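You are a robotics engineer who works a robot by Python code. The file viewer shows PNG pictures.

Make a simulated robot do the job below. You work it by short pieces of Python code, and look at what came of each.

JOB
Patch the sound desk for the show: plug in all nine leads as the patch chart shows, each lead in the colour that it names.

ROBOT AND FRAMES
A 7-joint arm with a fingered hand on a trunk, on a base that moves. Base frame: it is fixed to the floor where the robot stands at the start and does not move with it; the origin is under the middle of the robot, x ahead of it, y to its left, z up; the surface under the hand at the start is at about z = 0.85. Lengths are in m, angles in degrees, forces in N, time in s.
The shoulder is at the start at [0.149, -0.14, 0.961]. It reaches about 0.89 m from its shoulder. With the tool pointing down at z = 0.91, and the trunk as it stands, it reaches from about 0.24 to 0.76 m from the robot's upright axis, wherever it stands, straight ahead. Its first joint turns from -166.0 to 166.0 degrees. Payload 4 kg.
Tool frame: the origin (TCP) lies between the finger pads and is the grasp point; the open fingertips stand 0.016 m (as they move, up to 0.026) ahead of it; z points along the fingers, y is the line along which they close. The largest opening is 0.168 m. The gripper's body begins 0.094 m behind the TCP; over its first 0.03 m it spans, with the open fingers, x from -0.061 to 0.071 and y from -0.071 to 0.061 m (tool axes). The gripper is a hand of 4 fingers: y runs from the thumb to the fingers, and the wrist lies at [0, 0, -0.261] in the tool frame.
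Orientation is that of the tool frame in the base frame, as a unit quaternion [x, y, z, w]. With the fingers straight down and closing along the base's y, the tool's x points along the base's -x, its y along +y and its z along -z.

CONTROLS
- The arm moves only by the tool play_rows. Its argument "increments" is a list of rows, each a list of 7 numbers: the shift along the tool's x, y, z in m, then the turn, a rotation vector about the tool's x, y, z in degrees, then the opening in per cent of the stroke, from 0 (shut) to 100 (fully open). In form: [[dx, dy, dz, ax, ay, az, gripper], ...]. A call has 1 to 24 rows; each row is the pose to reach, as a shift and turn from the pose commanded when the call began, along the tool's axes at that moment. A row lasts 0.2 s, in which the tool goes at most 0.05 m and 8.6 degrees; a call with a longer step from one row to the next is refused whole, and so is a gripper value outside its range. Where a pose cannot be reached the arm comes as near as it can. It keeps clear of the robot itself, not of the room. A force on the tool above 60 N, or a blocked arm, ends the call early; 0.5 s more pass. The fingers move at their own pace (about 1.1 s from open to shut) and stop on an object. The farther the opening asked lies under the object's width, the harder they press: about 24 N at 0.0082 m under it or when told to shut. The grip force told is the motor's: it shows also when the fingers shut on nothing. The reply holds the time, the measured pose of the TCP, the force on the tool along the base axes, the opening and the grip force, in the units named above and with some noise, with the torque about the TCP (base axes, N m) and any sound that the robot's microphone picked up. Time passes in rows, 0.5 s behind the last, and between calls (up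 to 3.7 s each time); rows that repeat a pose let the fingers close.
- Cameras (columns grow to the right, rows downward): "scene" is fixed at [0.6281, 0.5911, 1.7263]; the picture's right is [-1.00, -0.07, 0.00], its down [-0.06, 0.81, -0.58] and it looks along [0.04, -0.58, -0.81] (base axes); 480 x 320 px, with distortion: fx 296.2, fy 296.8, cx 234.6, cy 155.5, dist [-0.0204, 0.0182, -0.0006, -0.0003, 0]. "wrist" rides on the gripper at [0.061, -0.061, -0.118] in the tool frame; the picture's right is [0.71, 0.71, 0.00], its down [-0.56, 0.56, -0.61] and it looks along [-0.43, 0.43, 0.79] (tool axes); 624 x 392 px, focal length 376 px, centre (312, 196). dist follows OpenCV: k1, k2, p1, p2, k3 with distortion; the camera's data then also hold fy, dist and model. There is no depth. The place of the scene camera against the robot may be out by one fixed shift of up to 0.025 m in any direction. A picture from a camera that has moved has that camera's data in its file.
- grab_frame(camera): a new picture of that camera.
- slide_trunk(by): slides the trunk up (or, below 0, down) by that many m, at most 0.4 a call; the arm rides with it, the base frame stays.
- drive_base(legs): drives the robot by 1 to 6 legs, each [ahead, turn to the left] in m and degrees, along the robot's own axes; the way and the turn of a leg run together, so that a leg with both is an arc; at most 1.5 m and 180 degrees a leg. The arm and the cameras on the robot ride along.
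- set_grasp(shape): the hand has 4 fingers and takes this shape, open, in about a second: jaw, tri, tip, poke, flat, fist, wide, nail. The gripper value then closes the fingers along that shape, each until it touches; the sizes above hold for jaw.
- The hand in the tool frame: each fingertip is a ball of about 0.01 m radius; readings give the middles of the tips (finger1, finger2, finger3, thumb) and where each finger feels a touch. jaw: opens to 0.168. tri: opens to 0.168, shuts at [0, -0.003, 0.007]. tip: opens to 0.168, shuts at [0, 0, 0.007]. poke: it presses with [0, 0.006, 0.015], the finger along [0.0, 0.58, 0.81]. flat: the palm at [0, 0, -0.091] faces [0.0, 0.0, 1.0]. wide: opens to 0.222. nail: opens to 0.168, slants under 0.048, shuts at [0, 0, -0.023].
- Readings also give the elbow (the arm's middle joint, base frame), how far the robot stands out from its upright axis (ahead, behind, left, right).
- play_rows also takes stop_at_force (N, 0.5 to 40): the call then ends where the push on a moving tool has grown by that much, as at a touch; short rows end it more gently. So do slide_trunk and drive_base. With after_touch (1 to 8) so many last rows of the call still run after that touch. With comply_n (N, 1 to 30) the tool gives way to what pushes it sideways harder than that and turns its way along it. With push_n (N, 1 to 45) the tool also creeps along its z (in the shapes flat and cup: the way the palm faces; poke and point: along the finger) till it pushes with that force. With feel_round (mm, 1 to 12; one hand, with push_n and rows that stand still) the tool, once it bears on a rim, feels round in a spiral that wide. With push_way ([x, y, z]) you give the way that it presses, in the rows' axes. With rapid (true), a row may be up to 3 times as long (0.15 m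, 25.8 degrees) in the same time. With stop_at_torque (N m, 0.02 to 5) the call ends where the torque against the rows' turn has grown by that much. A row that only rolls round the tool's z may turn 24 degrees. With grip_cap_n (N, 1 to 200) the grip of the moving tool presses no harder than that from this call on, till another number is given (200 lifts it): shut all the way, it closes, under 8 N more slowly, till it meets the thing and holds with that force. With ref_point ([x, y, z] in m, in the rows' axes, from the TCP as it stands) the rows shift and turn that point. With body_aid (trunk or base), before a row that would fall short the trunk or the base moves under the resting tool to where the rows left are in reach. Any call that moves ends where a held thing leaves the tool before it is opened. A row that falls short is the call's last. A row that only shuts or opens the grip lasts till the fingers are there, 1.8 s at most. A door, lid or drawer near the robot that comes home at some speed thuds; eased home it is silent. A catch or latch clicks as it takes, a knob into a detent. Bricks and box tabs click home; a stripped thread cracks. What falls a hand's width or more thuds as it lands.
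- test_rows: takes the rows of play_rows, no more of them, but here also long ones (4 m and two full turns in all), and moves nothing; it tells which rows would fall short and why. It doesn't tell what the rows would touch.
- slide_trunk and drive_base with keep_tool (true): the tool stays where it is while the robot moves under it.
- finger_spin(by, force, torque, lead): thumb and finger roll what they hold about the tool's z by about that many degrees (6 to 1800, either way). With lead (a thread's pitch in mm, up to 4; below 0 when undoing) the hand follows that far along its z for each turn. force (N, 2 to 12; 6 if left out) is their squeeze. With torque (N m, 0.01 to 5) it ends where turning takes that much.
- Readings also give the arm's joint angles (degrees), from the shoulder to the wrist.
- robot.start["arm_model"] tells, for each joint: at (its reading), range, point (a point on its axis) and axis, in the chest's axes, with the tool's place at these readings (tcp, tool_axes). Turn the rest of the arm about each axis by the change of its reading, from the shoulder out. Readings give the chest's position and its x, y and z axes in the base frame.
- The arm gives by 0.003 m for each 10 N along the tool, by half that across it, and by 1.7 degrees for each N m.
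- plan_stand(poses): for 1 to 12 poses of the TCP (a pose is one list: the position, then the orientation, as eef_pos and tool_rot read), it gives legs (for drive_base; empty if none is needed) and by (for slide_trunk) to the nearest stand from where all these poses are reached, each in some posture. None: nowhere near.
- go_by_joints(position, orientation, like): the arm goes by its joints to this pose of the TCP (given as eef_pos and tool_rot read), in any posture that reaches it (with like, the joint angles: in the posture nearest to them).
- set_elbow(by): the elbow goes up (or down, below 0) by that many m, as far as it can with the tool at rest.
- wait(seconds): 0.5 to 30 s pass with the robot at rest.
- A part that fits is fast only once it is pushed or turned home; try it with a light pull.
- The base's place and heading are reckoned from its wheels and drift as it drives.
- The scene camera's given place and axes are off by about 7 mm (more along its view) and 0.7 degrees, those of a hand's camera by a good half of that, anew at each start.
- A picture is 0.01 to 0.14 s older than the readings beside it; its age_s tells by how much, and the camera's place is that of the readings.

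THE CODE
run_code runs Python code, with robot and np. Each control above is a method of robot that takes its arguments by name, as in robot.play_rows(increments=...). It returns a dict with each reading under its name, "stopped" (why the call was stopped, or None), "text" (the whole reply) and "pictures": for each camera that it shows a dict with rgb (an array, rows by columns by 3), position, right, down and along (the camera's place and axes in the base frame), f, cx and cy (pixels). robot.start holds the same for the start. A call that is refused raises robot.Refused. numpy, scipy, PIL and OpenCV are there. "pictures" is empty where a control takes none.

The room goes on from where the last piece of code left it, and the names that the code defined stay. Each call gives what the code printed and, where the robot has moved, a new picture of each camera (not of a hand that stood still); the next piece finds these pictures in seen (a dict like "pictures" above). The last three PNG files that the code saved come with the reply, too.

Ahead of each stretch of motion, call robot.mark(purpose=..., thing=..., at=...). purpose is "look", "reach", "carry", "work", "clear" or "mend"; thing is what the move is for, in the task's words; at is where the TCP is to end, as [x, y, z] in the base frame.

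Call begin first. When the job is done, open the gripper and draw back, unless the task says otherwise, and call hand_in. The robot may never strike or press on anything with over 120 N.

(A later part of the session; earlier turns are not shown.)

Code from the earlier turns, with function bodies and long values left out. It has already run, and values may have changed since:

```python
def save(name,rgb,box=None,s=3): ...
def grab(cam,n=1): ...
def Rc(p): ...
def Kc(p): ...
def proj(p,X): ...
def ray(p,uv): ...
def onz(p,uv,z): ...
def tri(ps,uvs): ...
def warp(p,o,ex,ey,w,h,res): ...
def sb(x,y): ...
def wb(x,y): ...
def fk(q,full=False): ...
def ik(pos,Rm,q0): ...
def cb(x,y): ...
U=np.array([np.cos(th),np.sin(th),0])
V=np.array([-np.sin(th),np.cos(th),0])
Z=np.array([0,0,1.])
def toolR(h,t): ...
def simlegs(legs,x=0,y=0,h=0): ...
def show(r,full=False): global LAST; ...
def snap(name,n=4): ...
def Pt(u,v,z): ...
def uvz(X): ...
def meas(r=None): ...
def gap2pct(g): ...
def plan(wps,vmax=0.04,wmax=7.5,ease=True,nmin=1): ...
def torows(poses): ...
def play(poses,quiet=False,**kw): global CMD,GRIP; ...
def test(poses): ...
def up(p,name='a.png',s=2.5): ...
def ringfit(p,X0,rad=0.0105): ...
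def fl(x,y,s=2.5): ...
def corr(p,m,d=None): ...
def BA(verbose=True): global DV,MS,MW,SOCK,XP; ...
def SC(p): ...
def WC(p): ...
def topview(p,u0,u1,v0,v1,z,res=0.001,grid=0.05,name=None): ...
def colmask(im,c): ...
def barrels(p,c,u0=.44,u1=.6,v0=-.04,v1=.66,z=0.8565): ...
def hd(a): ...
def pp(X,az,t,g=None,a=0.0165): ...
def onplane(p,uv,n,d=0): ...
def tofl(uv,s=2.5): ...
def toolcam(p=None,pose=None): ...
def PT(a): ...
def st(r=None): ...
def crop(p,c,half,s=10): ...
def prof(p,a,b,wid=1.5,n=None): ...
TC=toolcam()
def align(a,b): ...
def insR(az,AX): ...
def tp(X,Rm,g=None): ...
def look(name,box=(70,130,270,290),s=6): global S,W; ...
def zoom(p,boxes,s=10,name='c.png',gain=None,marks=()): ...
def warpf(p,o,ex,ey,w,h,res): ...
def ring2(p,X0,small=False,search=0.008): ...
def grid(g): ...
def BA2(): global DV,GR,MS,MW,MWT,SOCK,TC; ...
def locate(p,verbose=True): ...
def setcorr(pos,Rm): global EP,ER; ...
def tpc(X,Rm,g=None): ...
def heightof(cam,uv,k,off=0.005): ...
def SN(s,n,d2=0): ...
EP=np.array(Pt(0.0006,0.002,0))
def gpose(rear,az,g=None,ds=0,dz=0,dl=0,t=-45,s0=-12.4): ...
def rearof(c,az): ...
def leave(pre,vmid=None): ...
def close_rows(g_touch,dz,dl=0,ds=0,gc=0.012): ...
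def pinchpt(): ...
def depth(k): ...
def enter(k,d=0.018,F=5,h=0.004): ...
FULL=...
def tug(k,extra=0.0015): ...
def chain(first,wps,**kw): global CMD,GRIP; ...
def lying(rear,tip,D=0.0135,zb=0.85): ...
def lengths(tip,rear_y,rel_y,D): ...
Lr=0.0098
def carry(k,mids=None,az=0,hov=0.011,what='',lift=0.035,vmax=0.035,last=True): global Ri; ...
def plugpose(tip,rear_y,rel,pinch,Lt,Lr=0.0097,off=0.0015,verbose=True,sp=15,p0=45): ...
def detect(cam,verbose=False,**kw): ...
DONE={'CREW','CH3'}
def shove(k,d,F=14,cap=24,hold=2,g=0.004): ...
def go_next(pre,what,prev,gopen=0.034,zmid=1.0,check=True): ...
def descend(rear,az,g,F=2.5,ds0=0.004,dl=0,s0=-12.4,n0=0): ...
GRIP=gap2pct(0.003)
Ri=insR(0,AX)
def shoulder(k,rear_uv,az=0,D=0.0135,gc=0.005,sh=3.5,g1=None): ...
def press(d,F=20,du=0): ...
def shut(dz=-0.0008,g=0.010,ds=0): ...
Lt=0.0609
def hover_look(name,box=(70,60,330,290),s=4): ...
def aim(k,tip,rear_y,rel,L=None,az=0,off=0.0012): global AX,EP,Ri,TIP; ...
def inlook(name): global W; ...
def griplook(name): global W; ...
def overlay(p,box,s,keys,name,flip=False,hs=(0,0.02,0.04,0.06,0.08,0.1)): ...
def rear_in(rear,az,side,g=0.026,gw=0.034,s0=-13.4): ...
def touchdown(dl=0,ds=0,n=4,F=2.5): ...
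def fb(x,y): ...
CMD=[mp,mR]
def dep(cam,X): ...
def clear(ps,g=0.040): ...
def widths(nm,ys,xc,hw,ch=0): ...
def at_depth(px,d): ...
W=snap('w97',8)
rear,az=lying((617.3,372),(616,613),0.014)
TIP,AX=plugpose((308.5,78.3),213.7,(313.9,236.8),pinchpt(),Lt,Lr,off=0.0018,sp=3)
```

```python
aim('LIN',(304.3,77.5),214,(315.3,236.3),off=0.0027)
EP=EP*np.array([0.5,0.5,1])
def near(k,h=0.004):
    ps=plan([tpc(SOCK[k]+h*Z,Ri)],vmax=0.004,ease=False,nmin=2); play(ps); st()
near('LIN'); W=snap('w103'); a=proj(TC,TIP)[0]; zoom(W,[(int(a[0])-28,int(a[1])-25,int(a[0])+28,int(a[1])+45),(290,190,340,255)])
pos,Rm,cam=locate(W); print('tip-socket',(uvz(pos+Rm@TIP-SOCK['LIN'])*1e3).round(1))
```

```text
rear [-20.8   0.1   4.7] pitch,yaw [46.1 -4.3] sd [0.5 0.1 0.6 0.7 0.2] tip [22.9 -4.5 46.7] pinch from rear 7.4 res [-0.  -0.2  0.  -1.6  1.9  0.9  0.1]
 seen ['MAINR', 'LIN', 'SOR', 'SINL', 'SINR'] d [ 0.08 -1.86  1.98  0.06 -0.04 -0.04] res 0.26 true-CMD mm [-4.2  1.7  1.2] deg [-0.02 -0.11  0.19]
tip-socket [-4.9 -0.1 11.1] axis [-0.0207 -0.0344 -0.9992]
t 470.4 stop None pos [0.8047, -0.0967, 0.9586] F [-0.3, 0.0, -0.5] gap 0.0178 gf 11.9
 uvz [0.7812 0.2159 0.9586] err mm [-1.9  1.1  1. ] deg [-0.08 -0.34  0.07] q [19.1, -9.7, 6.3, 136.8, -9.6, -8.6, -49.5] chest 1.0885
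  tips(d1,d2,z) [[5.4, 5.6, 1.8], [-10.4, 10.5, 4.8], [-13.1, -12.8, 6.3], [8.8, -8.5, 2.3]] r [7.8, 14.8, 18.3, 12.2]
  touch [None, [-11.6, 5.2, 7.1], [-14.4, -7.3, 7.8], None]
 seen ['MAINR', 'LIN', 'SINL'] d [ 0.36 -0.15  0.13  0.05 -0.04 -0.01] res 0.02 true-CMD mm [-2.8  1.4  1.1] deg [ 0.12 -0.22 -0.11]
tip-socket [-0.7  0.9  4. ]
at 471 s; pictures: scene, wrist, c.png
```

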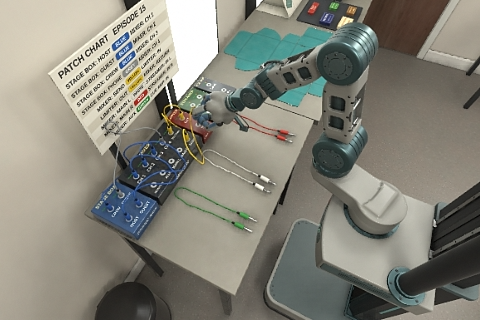

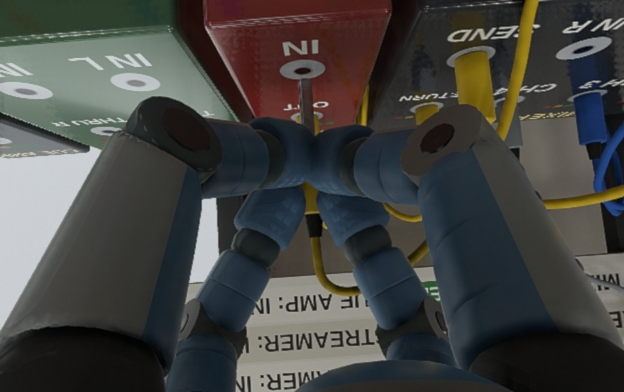

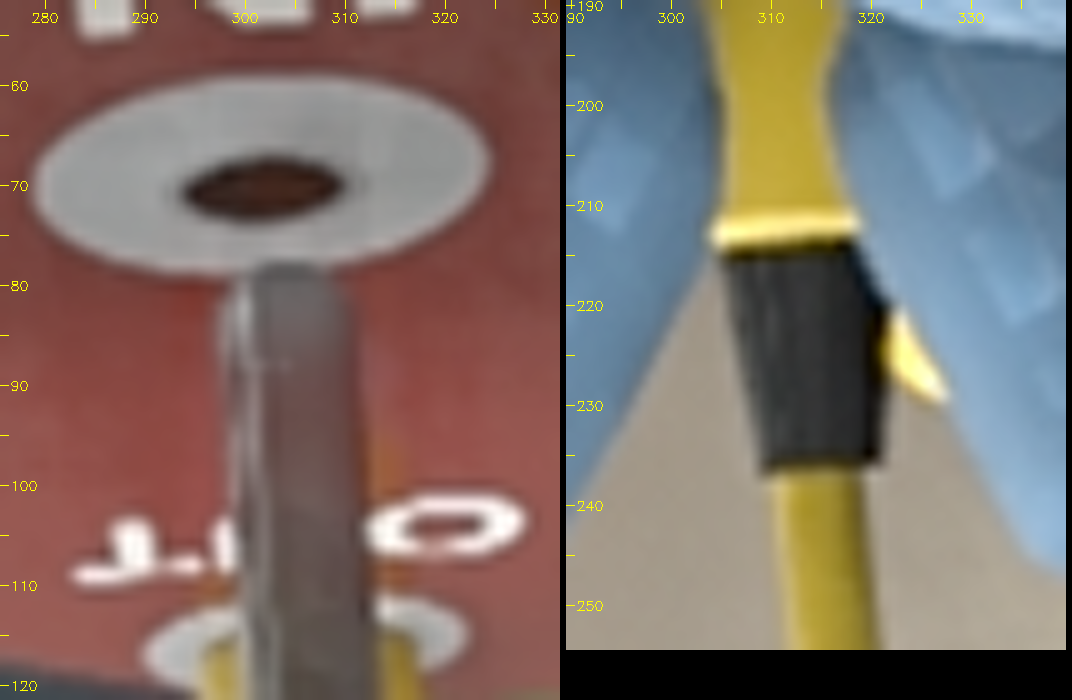

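```python
def enter2(k,d=0.013,F=5,bias=0.0008,ku=1.0,kv=0.6):
    e=uvz(pos+Rm@TIP-SOCK[k]); p0,R0=CMD[0].copy(),CMD[1]
    h=R0[:,2].copy(); h[2]=0; h/=np.linalg.norm(h)
    p1=p0-ku*e[0]*U-kv*e[1]*V; ps=[]
    for dd,b in ((-e[2]+0.0012,0),(0.0005,0),(0.004,.3),(0.0085,.8),(d,1)):
        ps.append((p1-(e[2]+dd)*Z+b*bias*h,R0,GRIP))
    robot.mark(purpose='work',thing='plug into '+FULL[k],at=ps[-1][0].round(3).tolist())
    play(ps,stop_at_force=F); st(); print('depth',depth(k))
enter2('LIN'); inlook('w104')
```

```text
t 472.1 stop None pos [0.8043, -0.0983, 0.9427] F [-0.7, 1.0, 4.4] gap 0.0181 gf 11.9
 uvz [0.7814 0.2142 0.9427] err mm [-3.2 -0.1  2.1] deg [ 0.17 -0.33 -0.1 ] q [19.5, -9.7, 9.9, 137.1, -10.0, -12.5, -50.5] chest 1.0886
  tips(d1,d2,z) [[5.4, 5.6, 1.8], [-10.4, 10.5, 4.8], [-13.1, -12.8, 6.3], [8.8, -8.5, 2.3]] r [7.8, 14.8, 18.3, 12.2]
  touch [None, [-11.7, 5.4, 6.2], [-13.8, -7.3, 7.8], None]
depth 12.0
at 472 s; pictures: scene, wrist, c.png
```

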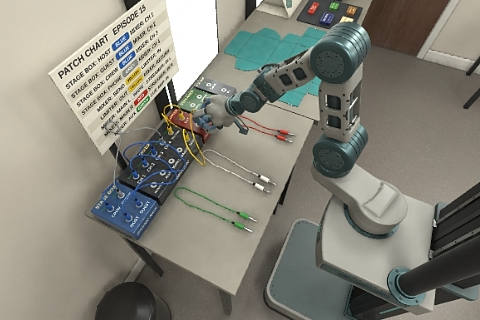

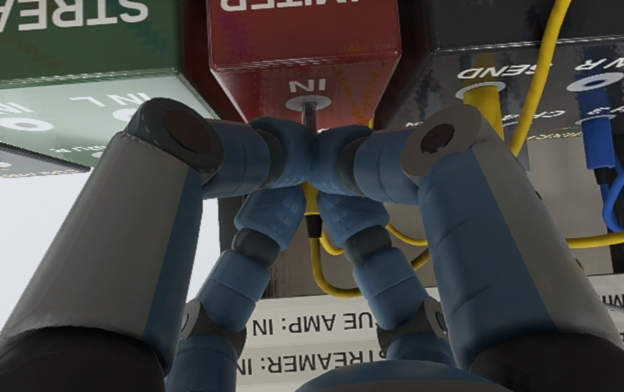

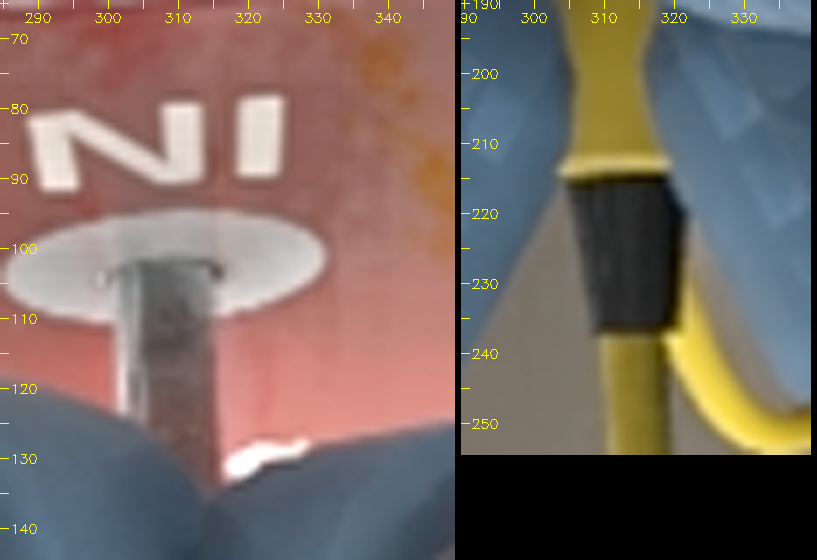

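```python
def shove2(k,d,F=18,cap=24,bias=0.001,g=0.004):
    p0,R0=CMD[0].copy(),CMD[1]; g=gap2pct(g); n=int(np.ceil(d/0.003)); h=R0[:,2].copy(); h[2]=0; h/=np.linalg.norm(h)
    ps=[(p0-d*i/n*Z+bias*min(1,i/2)*h,R0,g) for i in range(1,n+1)]
    play(ps,stop_at_force=F,grip_cap_n=cap); st(); print('depth',depth(k))
shove2('LIN',0.025)
```

```text
t 476.4 stop None pos [0.8056, -0.1, 0.9239] F [-3.7, 2.4, 13.1] gap 0.0169 gf 24.3
 uvz [0.7833 0.2132 0.9239] err mm [-2.3 -1.2  8.3] deg [-0.25 -0.96 -0.13] q [19.5, -9.9, 14.3, 137.6, -10.2, -17.9, -51.4] chest 1.0888
  tips(d1,d2,z) [[3.7, 4.2, 0.9], [-10.0, 10.0, 5.1], [-11.5, -11.2, 4.4], [7.1, -7.8, 3.4]] r [5.6, 14.1, 16.1, 10.6]
  touch [None, [-12.0, 5.4, 8.0], [-12.7, -6.6, 7.3], None]
   heard snap
depth 30.6
at 476 s; pictures: scene, wrist
```

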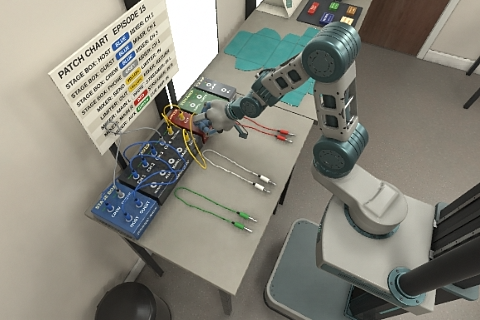

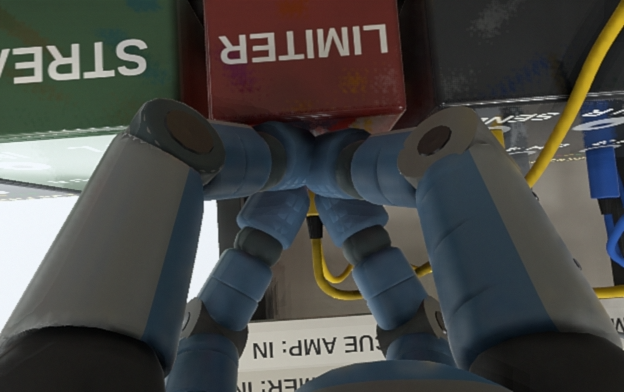

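```python
tug('LIN',0.004)
ok=LAST['wrist_force'][2]<-1.5 and depth('LIN')>28
print(ok)
S=grab('scene',8); print(barrels(SC(S),'white',u1=.6))
if ok:
    DONE.add('LIN')
    pre=gpose(rearof((0.5065,0.3195),-4),-4,0.026,ds=0.008,dz=0.016)
    go_next(pre,'first plug of the white lead','LIMITER IN'); look('w105',(70,60,330,290),4)
```

```text
t 477.2 stop None pos [0.8052, -0.0999, 0.9247] F [-3.2, 2.8, -4.9] gap 0.017 gf 24.1
 uvz [0.7829 0.2131 0.9247] err mm [-2.8 -1.3 -1.9] deg [0.25 0.15 0.11] q [19.4, -9.8, 13.3, 136.9, -10.1, -15.2, -51.0] chest 1.0884
  tips(d1,d2,z) [[3.7, 4.2, 0.9], [-10.0, 10.0, 5.1], [-11.5, -11.2, 4.4], [8.0, -8.1, 2.8]] r [5.6, 14.1, 16.1, 11.4]
  touch [None, [-11.4, 5.7, 8.8], [-13.6, -5.8, 6.8], None]
depth 30.2
True
[([0.5056, 0.3191], -6.5, [28.0, 10.0]), ([0.5024, 0.2829], -6.8, [28.3, 10.1])]
t 483.6 stop None pos [0.6, 0.0988, 0.8925] F [-0.3, 0.0, 0.2] gap 0.0259 gf 0.1
 uvz [0.5176 0.3191 0.8925] err mm [ 0.4  0.3 -1.1] deg [ 0.18 -0.24  0.03] q [0.3, 0.1, 32.7, 112.7, -15.1, 79.1, -27.6] chest 1.0887
  tips(d1,d2,z) [[16.1, 16.1, 7.0], [-16.3, 16.2, 6.5], [-16.3, -16.4, 7.6], [16.0, -16.7, 7.2]] r [22.7, 23.0, 23.1, 23.1]
at 484 s; pictures: scene, wrist, a.png, b.png
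```

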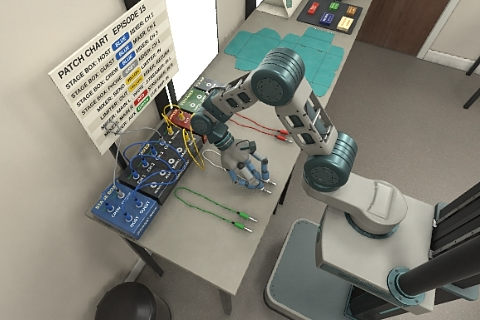

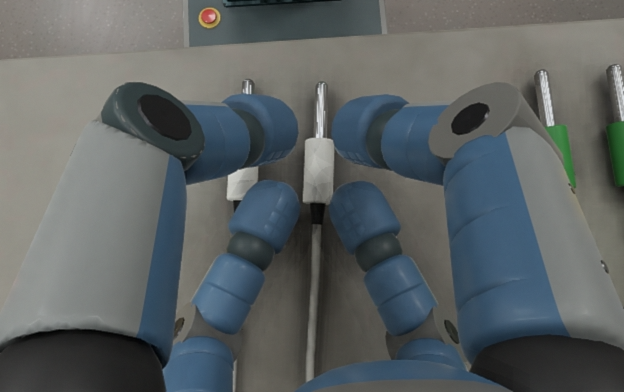

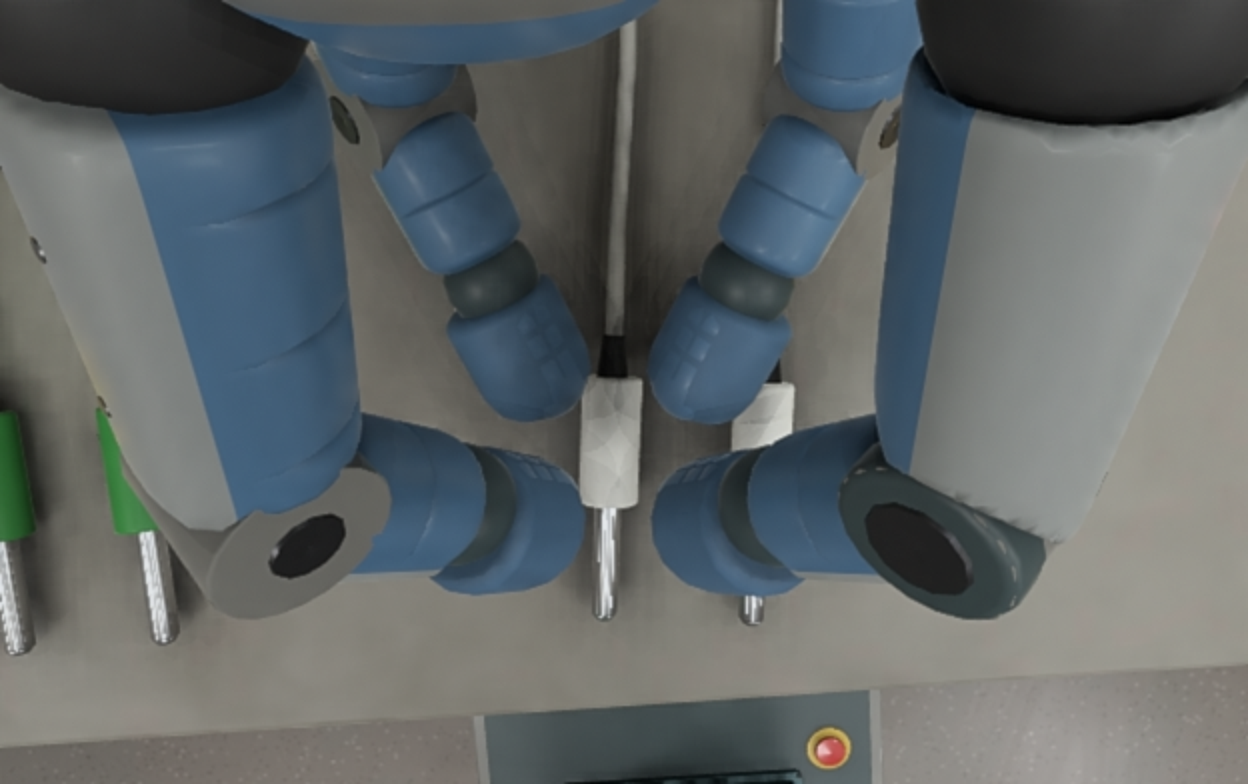

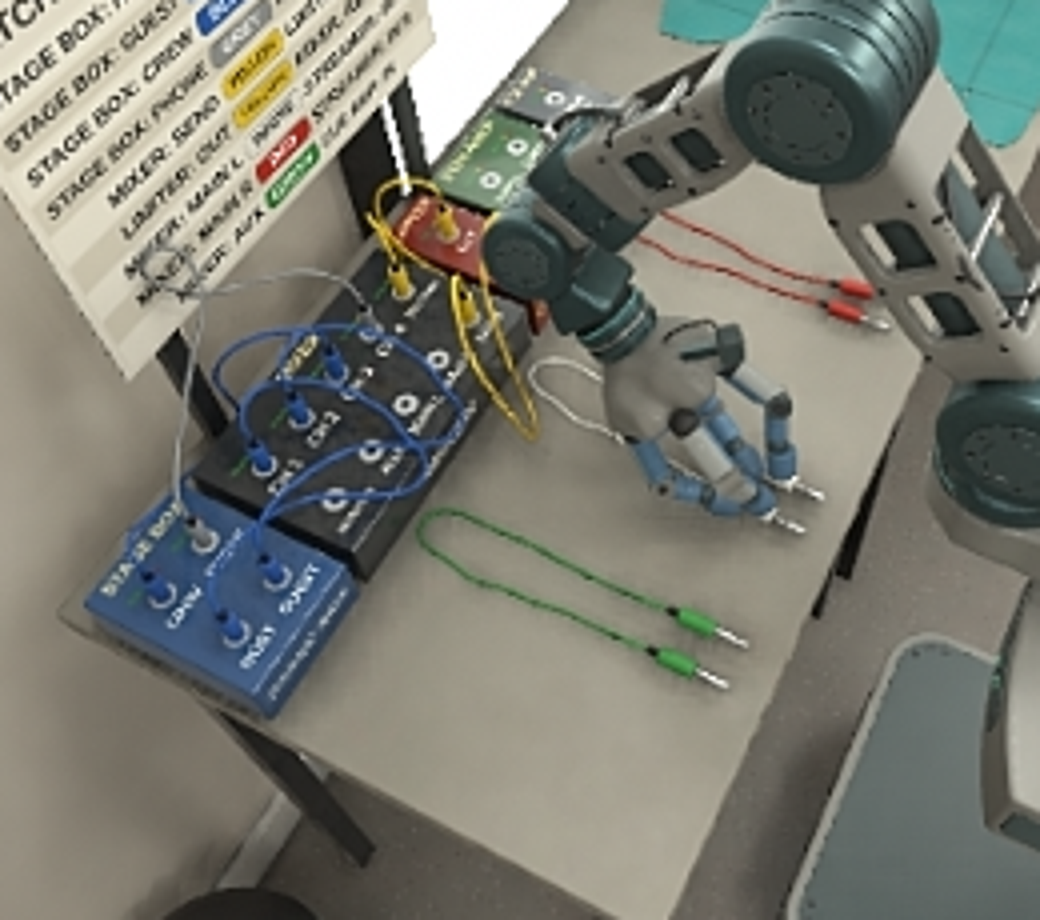

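```python
rear,az=lying((612.5,377),(604,621),0.014)
descend(rear,az,0.026,ds0=0.002,s0=-13.6); griplook('w106')
```

```text
rear [0.5227 0.3201] az -5.8 len 0.0617
t 485.5 stop stopped in row 7: the force on the tool changed by as much as was asked; the commanded pose now lies on the row's line, as far along as the tool got pos [0.5934, 0.1041, 0.8762] F [1.1, -1.0, 0.4] gap 0.0259 gf 0.1
stopped in row 7: the force on the tool changed by as much as was asked; the commanded pose now lies on the row's line, as far along as the tool got
 uvz [0.5095 0.3215 0.8762] err mm [0. 0. 0.] deg [0. 0. 0.] q [0.2, 0.7, 33.9, 115.1, -15.0, 75.3, -26.9] chest 1.0887
  tips(d1,d2,z) [[16.1, 16.1, 7.0], [-15.9, 15.3, 5.8], [-15.4, -15.1, 5.7], [16.0, -16.7, 7.2]] r [22.7, 22.1, 21.6, 23.1]
  touch [None, None, [-20.2, -11.3, 16.2], None]
   stopped in row 7 the force on the tool changed by as much as was asked; the commanded pose now lies on the row's line, as far along as the tool got
at 486 s; pictures: scene, wrist, c.png
```

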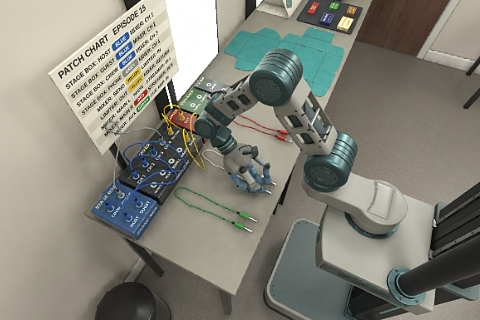

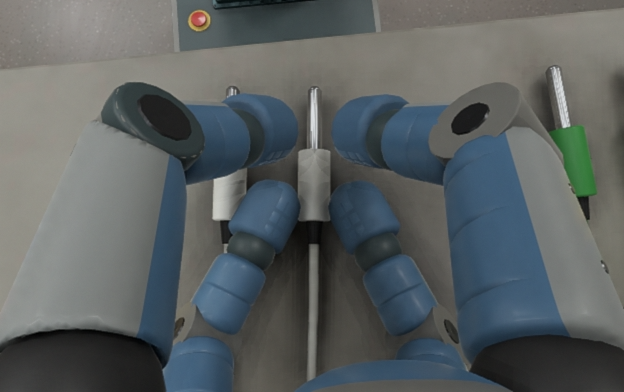

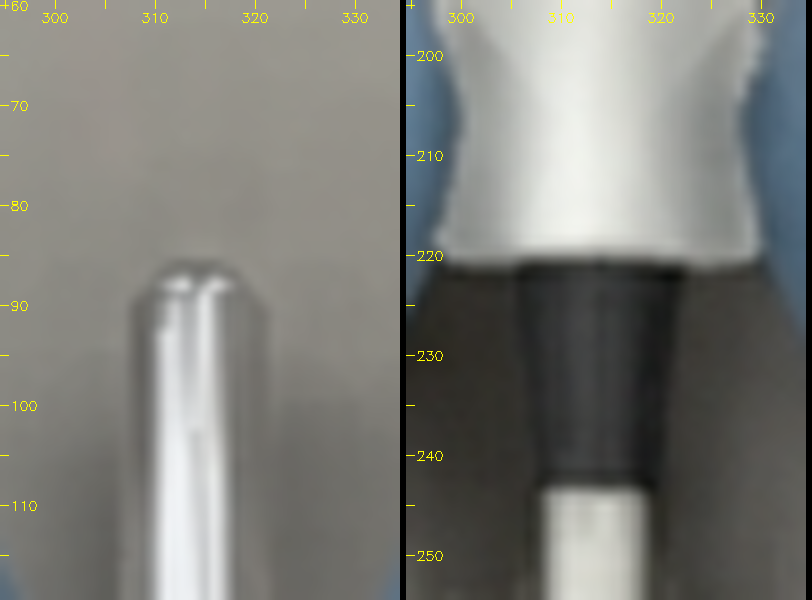

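```python
shut(ds=0.0007,dz=-0.0022); griplook('w107')
```

```text
t 486.6 stop None pos [0.5911, 0.1038, 0.8742] F [-0.5, -0.1, 0.1] gap 0.0202 gf 12.3
 uvz [0.5075 0.3203 0.8742] err mm [-2.7 -1.1  0.2] deg [0. 0. 0.] q [0.4, 0.4, 34.2, 115.2, -14.7, 74.9, -27.2] chest 1.0886
  tips(d1,d2,z) [[6.2, 7.1, 1.8], [-12.3, 12.9, 5.7], [-12.0, -11.8, 6.1], [8.6, -7.4, 1.5]] r [9.4, 17.8, 16.8, 11.3]
  touch [None, [-14.1, 6.9, 8.6], [-13.6, -6.9, 6.5], None]
   mean force [0.45, 0.17, 2.15]
at 487 s; pictures: scene, wrist, c.png
```

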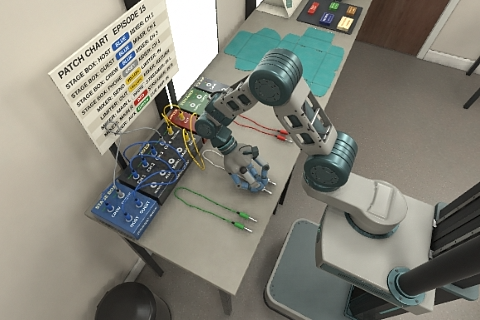

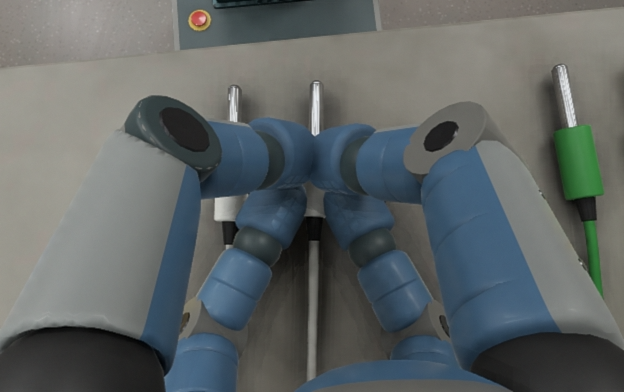

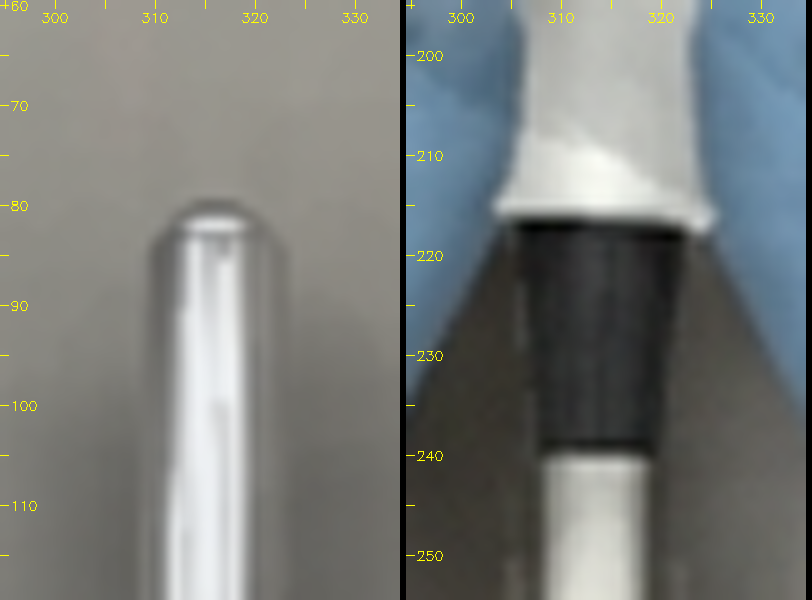

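```python
TIP,AX=plugpose((316.2,79.2),216.5,(313.6,239.8),pinchpt(),Lt,Lr,off=0.0015,sp=3)
carry('MAINL',mids=[(0.56,0.36,0.965,-6),(0.715,0.392,0.965,35),(0.785,0.391,0.937,45)],what='first plug of the white lead',hov=0.009); hover_look('w108')
```

```text
rear [-21.    0.2   3. ] pitch,yaw [45.8  0.6] sd [0.5 0.1 0.6 0.7 0.2] tip [22.7  0.8 45.4] pinch from rear 8.3 res [ 0.  -0.1 -0.  -0.7  0.8  0.4  0.3]
t 492.5 stop None pos [0.8684, 0.0652, 0.9624] F [0.4, 0.2, -0.2] gap 0.0202 gf 12.1
 uvz [0.7787 0.3898 0.9624] err mm [-1.7  0.7 -0.2] deg [-0.33 -0.01  0.06] q [-8.6, -13.0, 6.3, 135.7, 16.1, -5.5, -28.4] chest 1.0887
  tips(d1,d2,z) [[6.2, 7.1, 1.8], [-12.3, 12.9, 5.7], [-12.0, -11.8, 6.1], [8.2, -6.9, 3.0]] r [9.4, 17.8, 16.8, 10.7]
  touch [None, [-14.6, 7.7, 6.9], [-14.1, -5.2, 6.9], None]
at 493 s; pictures: scene, wrist, a.png, b.png, c.png
```

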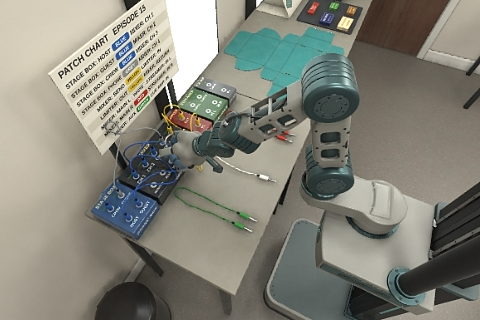

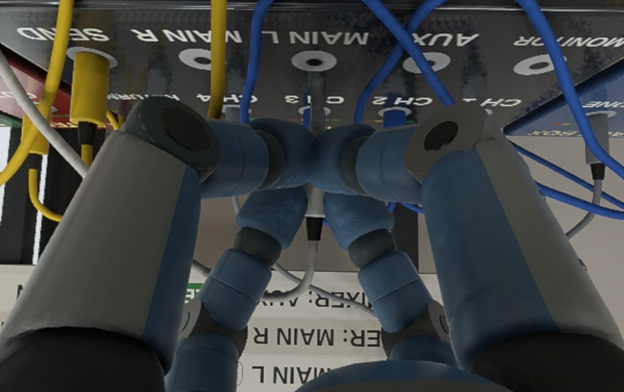

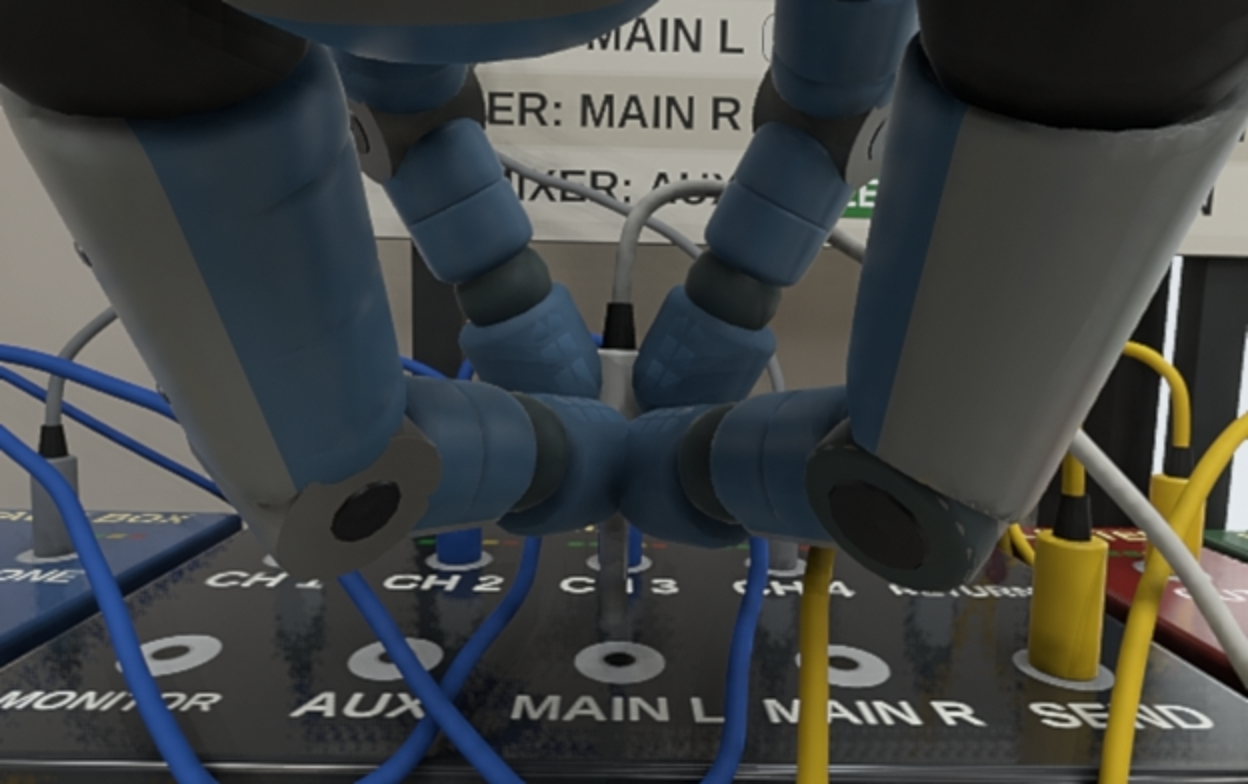

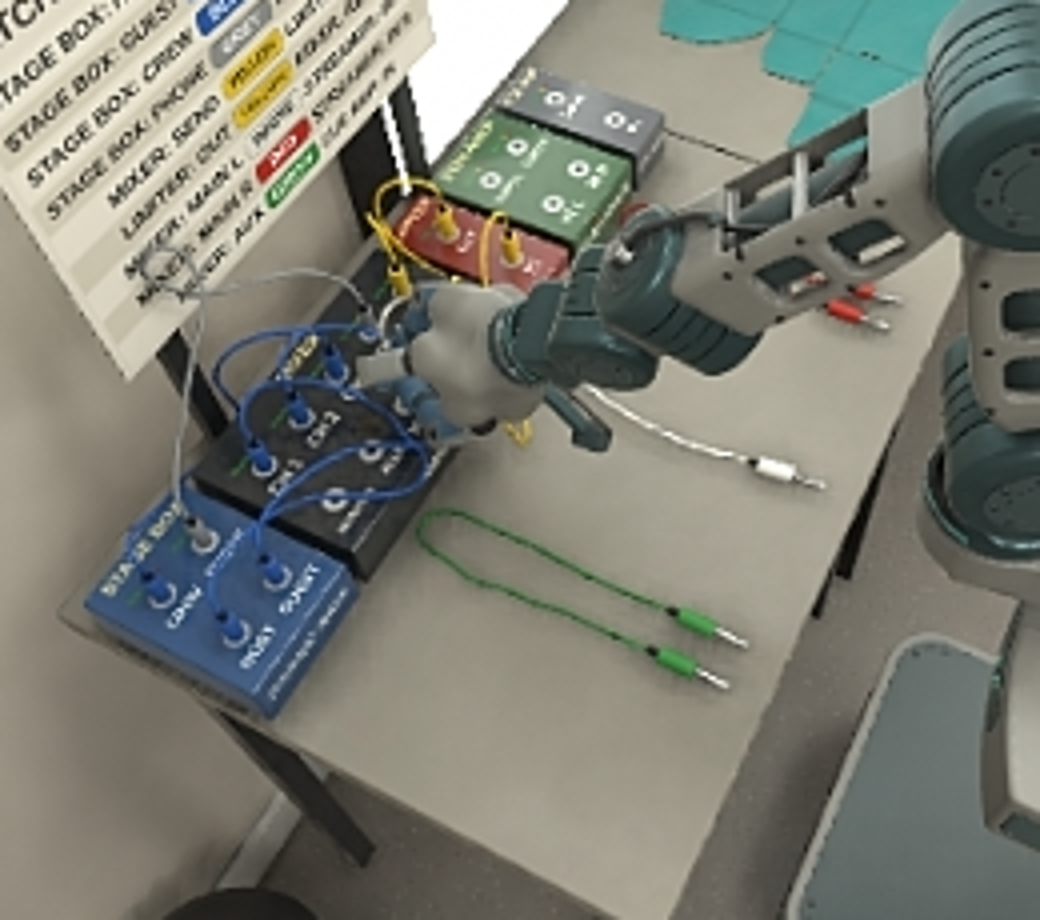

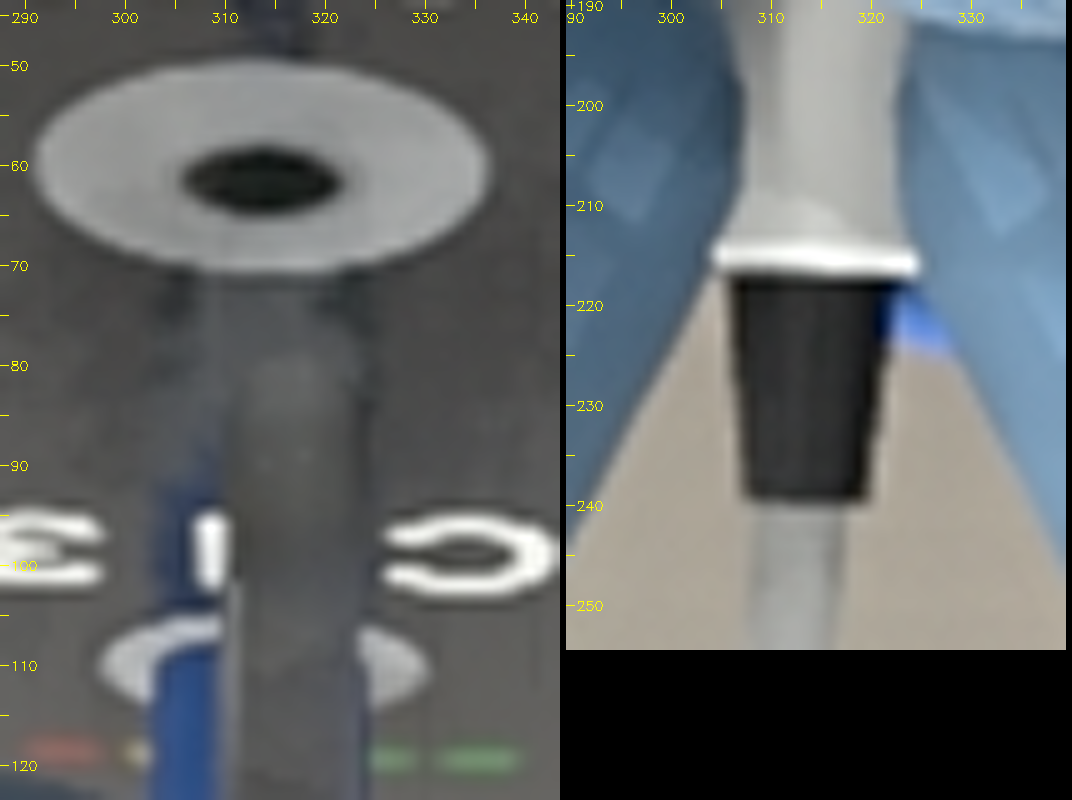

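```python
aim('MAINL',(316.7,78.8),216.7,(313.4,239.6)); print(uvz(EP)*1e3); EP=EP-0.25*(EP@U)*U
enter('MAINL',d=0.013,F=5); inlook('w109')
```

```text
rear [-20.9   0.2   2.9] pitch,yaw [46.1  0.8] sd [0.5 0.1 0.6 0.7 0.2] tip [23.   1.  45.1] pinch from rear 7.5 res [ 0.  -0.2 -0.  -1.2  1.4  0.7  0.1]
 seen ['MAINL'] d [-0.01 -0.4   0.3  -0.01 -0.01 -0.02] res 0.0 true-CMD mm [-0.6  1.5 -0.3] deg [-0.27  0.03  0.07]
tip-socket [-1.   1.5  8.7] axis [-3.6e-03 -2.0e-04 -1.0e+00]
[-0.6  0.8 -0.3]
t 495.2 stop None pos [0.8681, 0.0632, 0.941] F [-0.3, -0.9, 1.4] gap 0.0202 gf 11.6
 uvz [0.7792 0.3879 0.941 ] err mm [-1.9 -0.5  0.2] deg [-0.26  0.18  0.13] q [-8.5, -12.9, 10.2, 136.7, 16.1, -10.2, -27.3] chest 1.0887
  tips(d1,d2,z) [[6.2, 7.1, 1.8], [-12.3, 12.9, 5.7], [-12.0, -11.8, 6.1], [8.2, -6.9, 3.0]] r [9.4, 17.8, 16.8, 10.7]
  touch [None, [-13.9, 6.5, 6.8], [-14.2, -5.6, 6.8], None]
depth 12.5
at 495 s; pictures: scene, wrist, c.png
```

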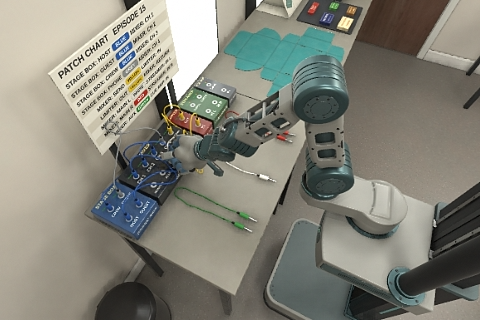

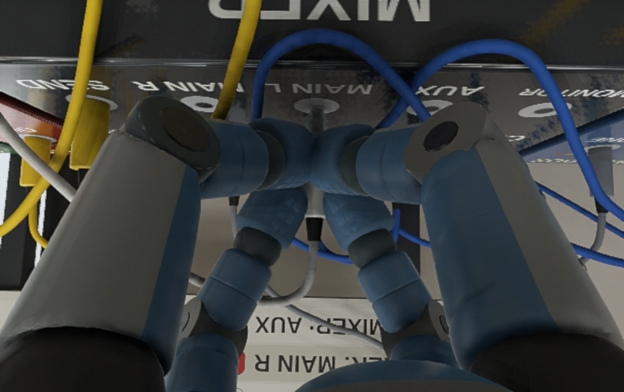

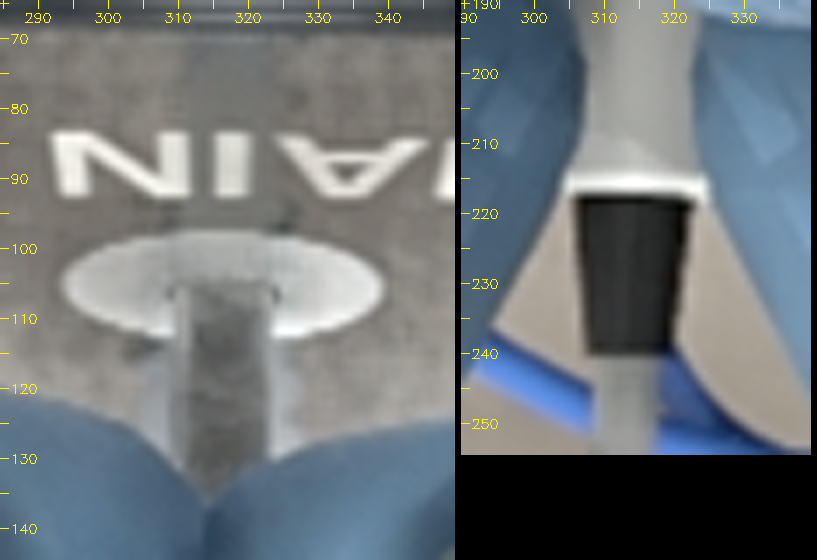

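```python
shove2('MAINL',0.026,bias=0.0007)
```

```text
t 499.5 stop None pos [0.8692, 0.0625, 0.9219] F [-1.7, 0.0, 12.1] gap 0.0186 gf 24.2
 uvz [0.7805 0.3876 0.9219] err mm [-1.3 -0.7  7.1] deg [-0.46 -0.56  0.14] q [-8.8, -12.6, 14.7, 137.2, 16.7, -15.7, -25.7] chest 1.0898
  tips(d1,d2,z) [[4.7, 4.9, 0.8], [-11.7, 12.0, 5.1], [-8.7, -10.3, 3.9], [7.1, -7.0, 1.9]] r [6.8, 16.7, 13.4, 10.0]
  touch [None, [-13.1, 6.3, 7.5], [-12.6, -5.4, 8.0], None]
   heard snap
depth 31.4
at 500 s; pictures: scene, wrist
```

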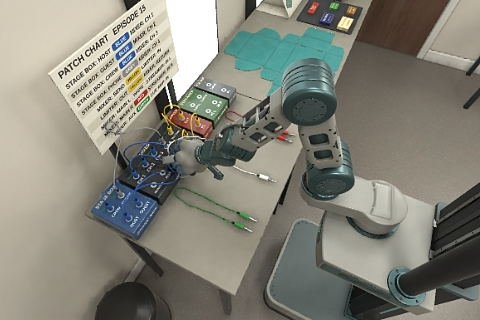

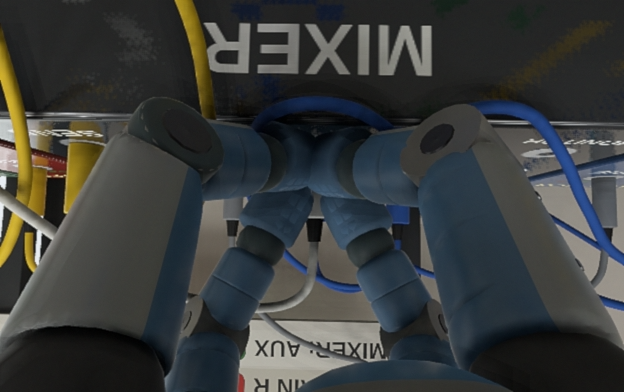

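```python
tug('MAINL',0.004)
ok=LAST['wrist_force'][2]<-1.5 and depth('MAINL')>28
print(ok)
S=grab('scene',8); b=barrels(SC(S),'white',u1=.6); print(b)
if ok and len(b)==1:
    DONE.add('MAINL'); c,az,_=b[0]
    pre=gpose(rearof((c[0]+0.001,c[1]),az),az,0.026,ds=0.008,dz=0.016)
    go_next(pre,'second plug of the white lead','MIXER MAIN L'); look('w110',(70,60,330,290),4)
```

```text
t 500.5 stop stopped in row 2: the held thing left the tool; the commanded pose is now the measured one pos [0.8684, 0.0622, 0.923] F [0.1, 0.0, -0.5] gap 0.0186 gf 23.7
stopped in row 2: the held thing left the tool; the commanded pose is now the measured one
 uvz [0.7798 0.3871 0.923 ] err mm [0. 0. 0.] deg [0. 0. 0.] q [-8.6, -12.7, 14.1, 136.9, 16.4, -14.2, -26.2] chest 1.089
  tips(d1,d2,z) [[4.7, 4.9, 0.8], [-11.7, 12.0, 5.1], [-8.7, -10.3, 3.9], [7.1, -7.0, 1.9]] r [6.8, 16.7, 13.4, 10.0]
  touch [None, [-13.2, 6.7, 7.3], [-13.2, -5.9, 9.7], None]
   stopped in row 2 the held thing left the tool; the commanded pose is now the measured one
depth 30.5
False
[([0.5072, 0.2786], 5.6, [28.8, 11.8])]
at 501 s; pictures: scene, wrist
```

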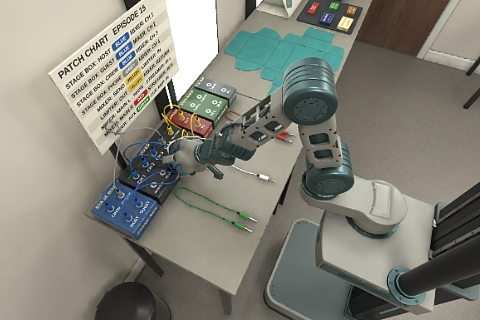

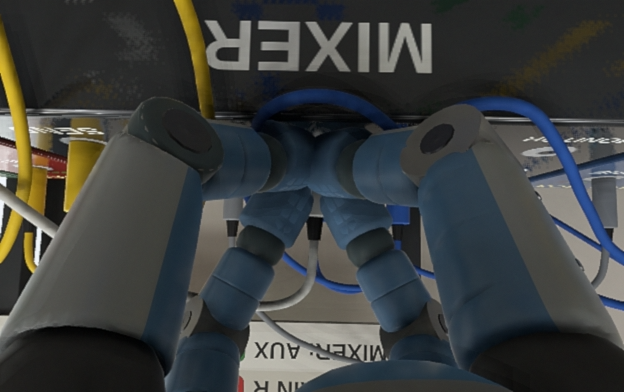

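```python
def tug2(k):
    p0,R0=CMD[0].copy(),CMD[1]
    play([(p0+0.0022*Z,R0,GRIP),(p0+0.0035*Z,R0,GRIP)]); print('depth',depth(k))
tug2('MAINL')
ok=LAST['wrist_force'][2]<-1.5 and depth('MAINL')>28
print(ok)
if ok:
    DONE.add('MAINL'); c,az,_=b[0]
    pre=gpose(rearof((c[0]+0.001,c[1]),az),az,0.026,ds=0.008,dz=0.016)
    go_next(pre,'second plug of the white lead','MIXER MAIN L'); look('w110',(70,60,330,290),4)
```

```text
t 503.6 stop None pos [0.8684, 0.0622, 0.9234] F [0.0, 0.0, -7.2] gap 0.0189 gf 24.1
 uvz [0.7798 0.3871 0.9234] err mm [ 0.   0.  -3.1] deg [ 0.06  0.29 -0.06] q [-8.6, -12.7, 13.8, 136.7, 16.2, -13.5, -26.4] chest 1.0889
depth 30.2
True
t 508.3 stop None pos [0.5875, 0.0634, 0.892] F [0.7, -1.3, -0.3] gap 0.026 gf 0.1
 uvz [0.5195 0.2816 0.892 ] err mm [ 0.6  1.9 -1.6] deg [-0.02 -0.   -0.2 ] q [6.7, -11.7, 32.9, 111.8, 1.4, 80.3, -46.5] chest 1.089
  tips(d1,d2,z) [[16.2, 16.2, 6.0], [-16.2, 15.6, 6.5], [-16.2, -16.2, 7.7], [16.8, -16.4, 7.2]] r [22.9, 22.5, 22.9, 23.5]
at 508 s; pictures: scene, wrist, a.png, b.png
```

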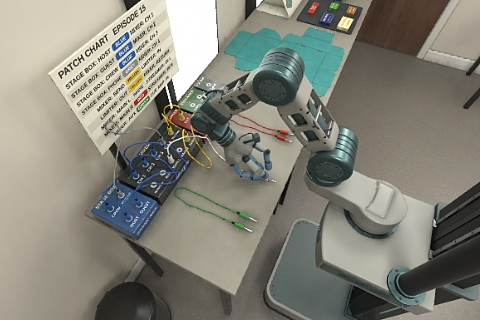

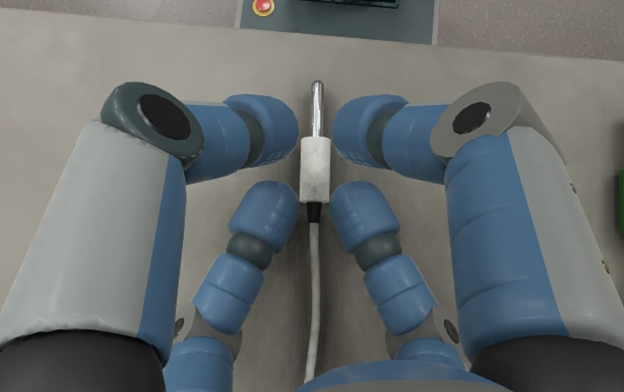

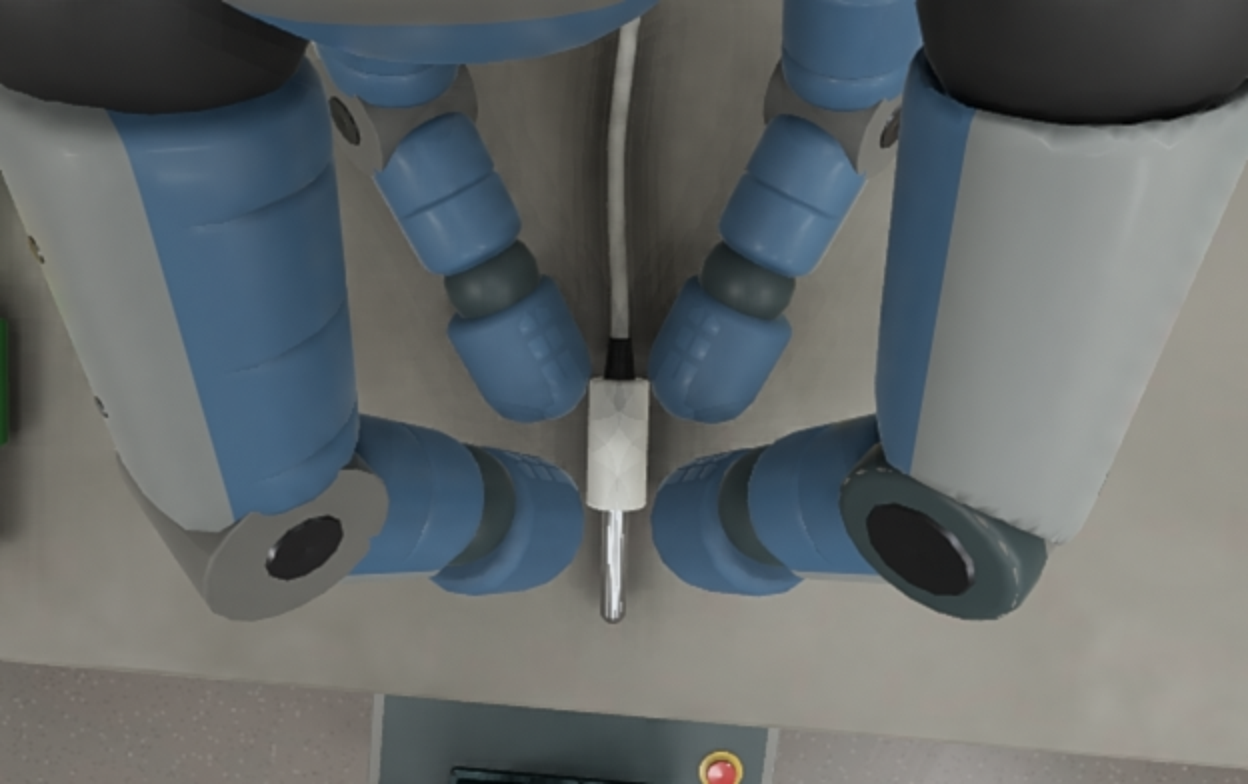

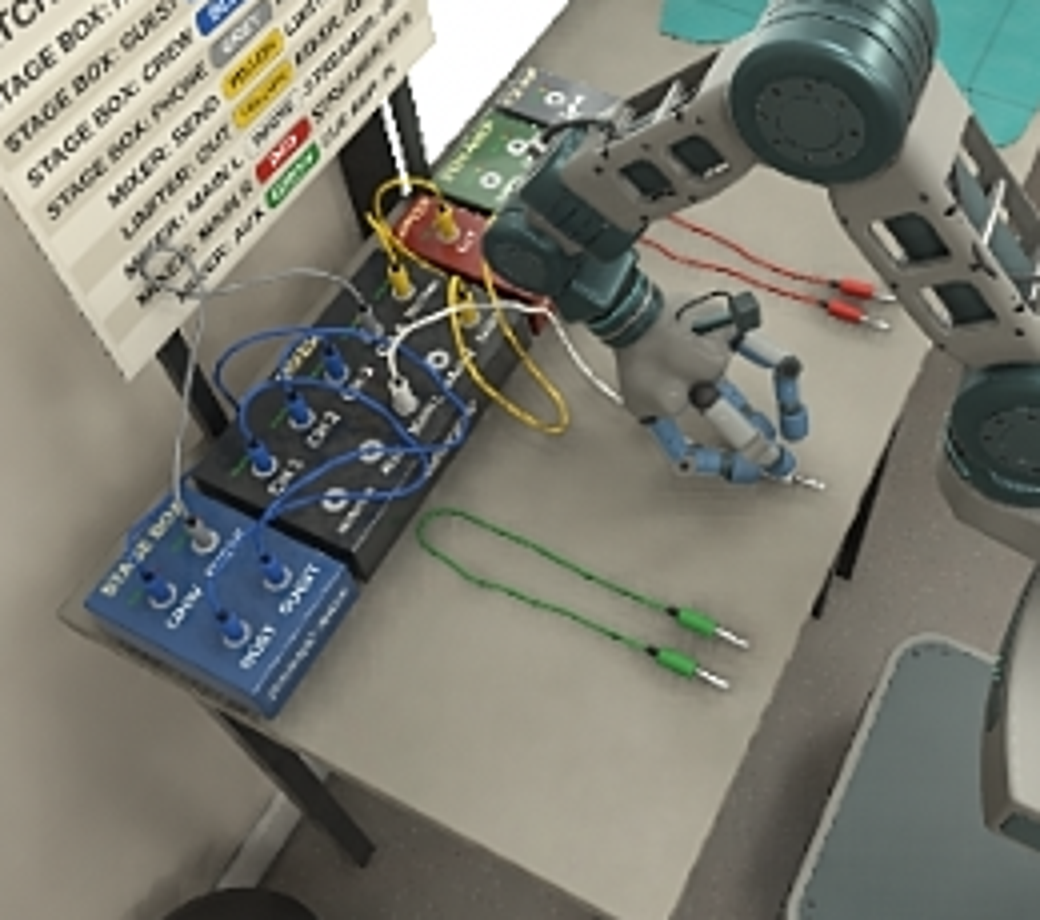

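```python
rear,az=lying((619,379),(612.5,624),0.014)
descend(rear,az,0.026,ds0=0.002,s0=-13.2); griplook('w111')
```

```text
rear [0.5238 0.2804] az 4.4 len 0.062
t 510.2 stop stopped in row 7: the force on the tool changed by as much as was asked; the commanded pose now lies on the row's line, as far along as the tool got pos [0.579, 0.0655, 0.8754] F [0.5, 0.1, 3.0] gap 0.026 gf 0.1
stopped in row 7: the force on the tool changed by as much as was asked; the commanded pose now lies on the row's line, as far along as the tool got
 uvz [0.5108 0.2803 0.8754] err mm [0. 0. 0.] deg [0. 0. 0.] q [6.5, -10.4, 34.3, 113.8, 0.3, 76.9, -45.2] chest 1.089
  tips(d1,d2,z) [[16.2, 16.2, 6.0], [-15.8, 15.3, 6.3], [-14.8, -15.3, 6.2], [16.8, -16.4, 7.2]] r [22.9, 22.0, 21.3, 23.5]
  touch [None, [-19.9, 11.1, 17.2], [-20.4, -11.7, 16.6], None]
   stopped in row 7 the force on the tool changed by as much as was asked; the commanded pose now lies on the row's line, as far along as the tool got
at 510 s; pictures: scene, wrist, c.png
```

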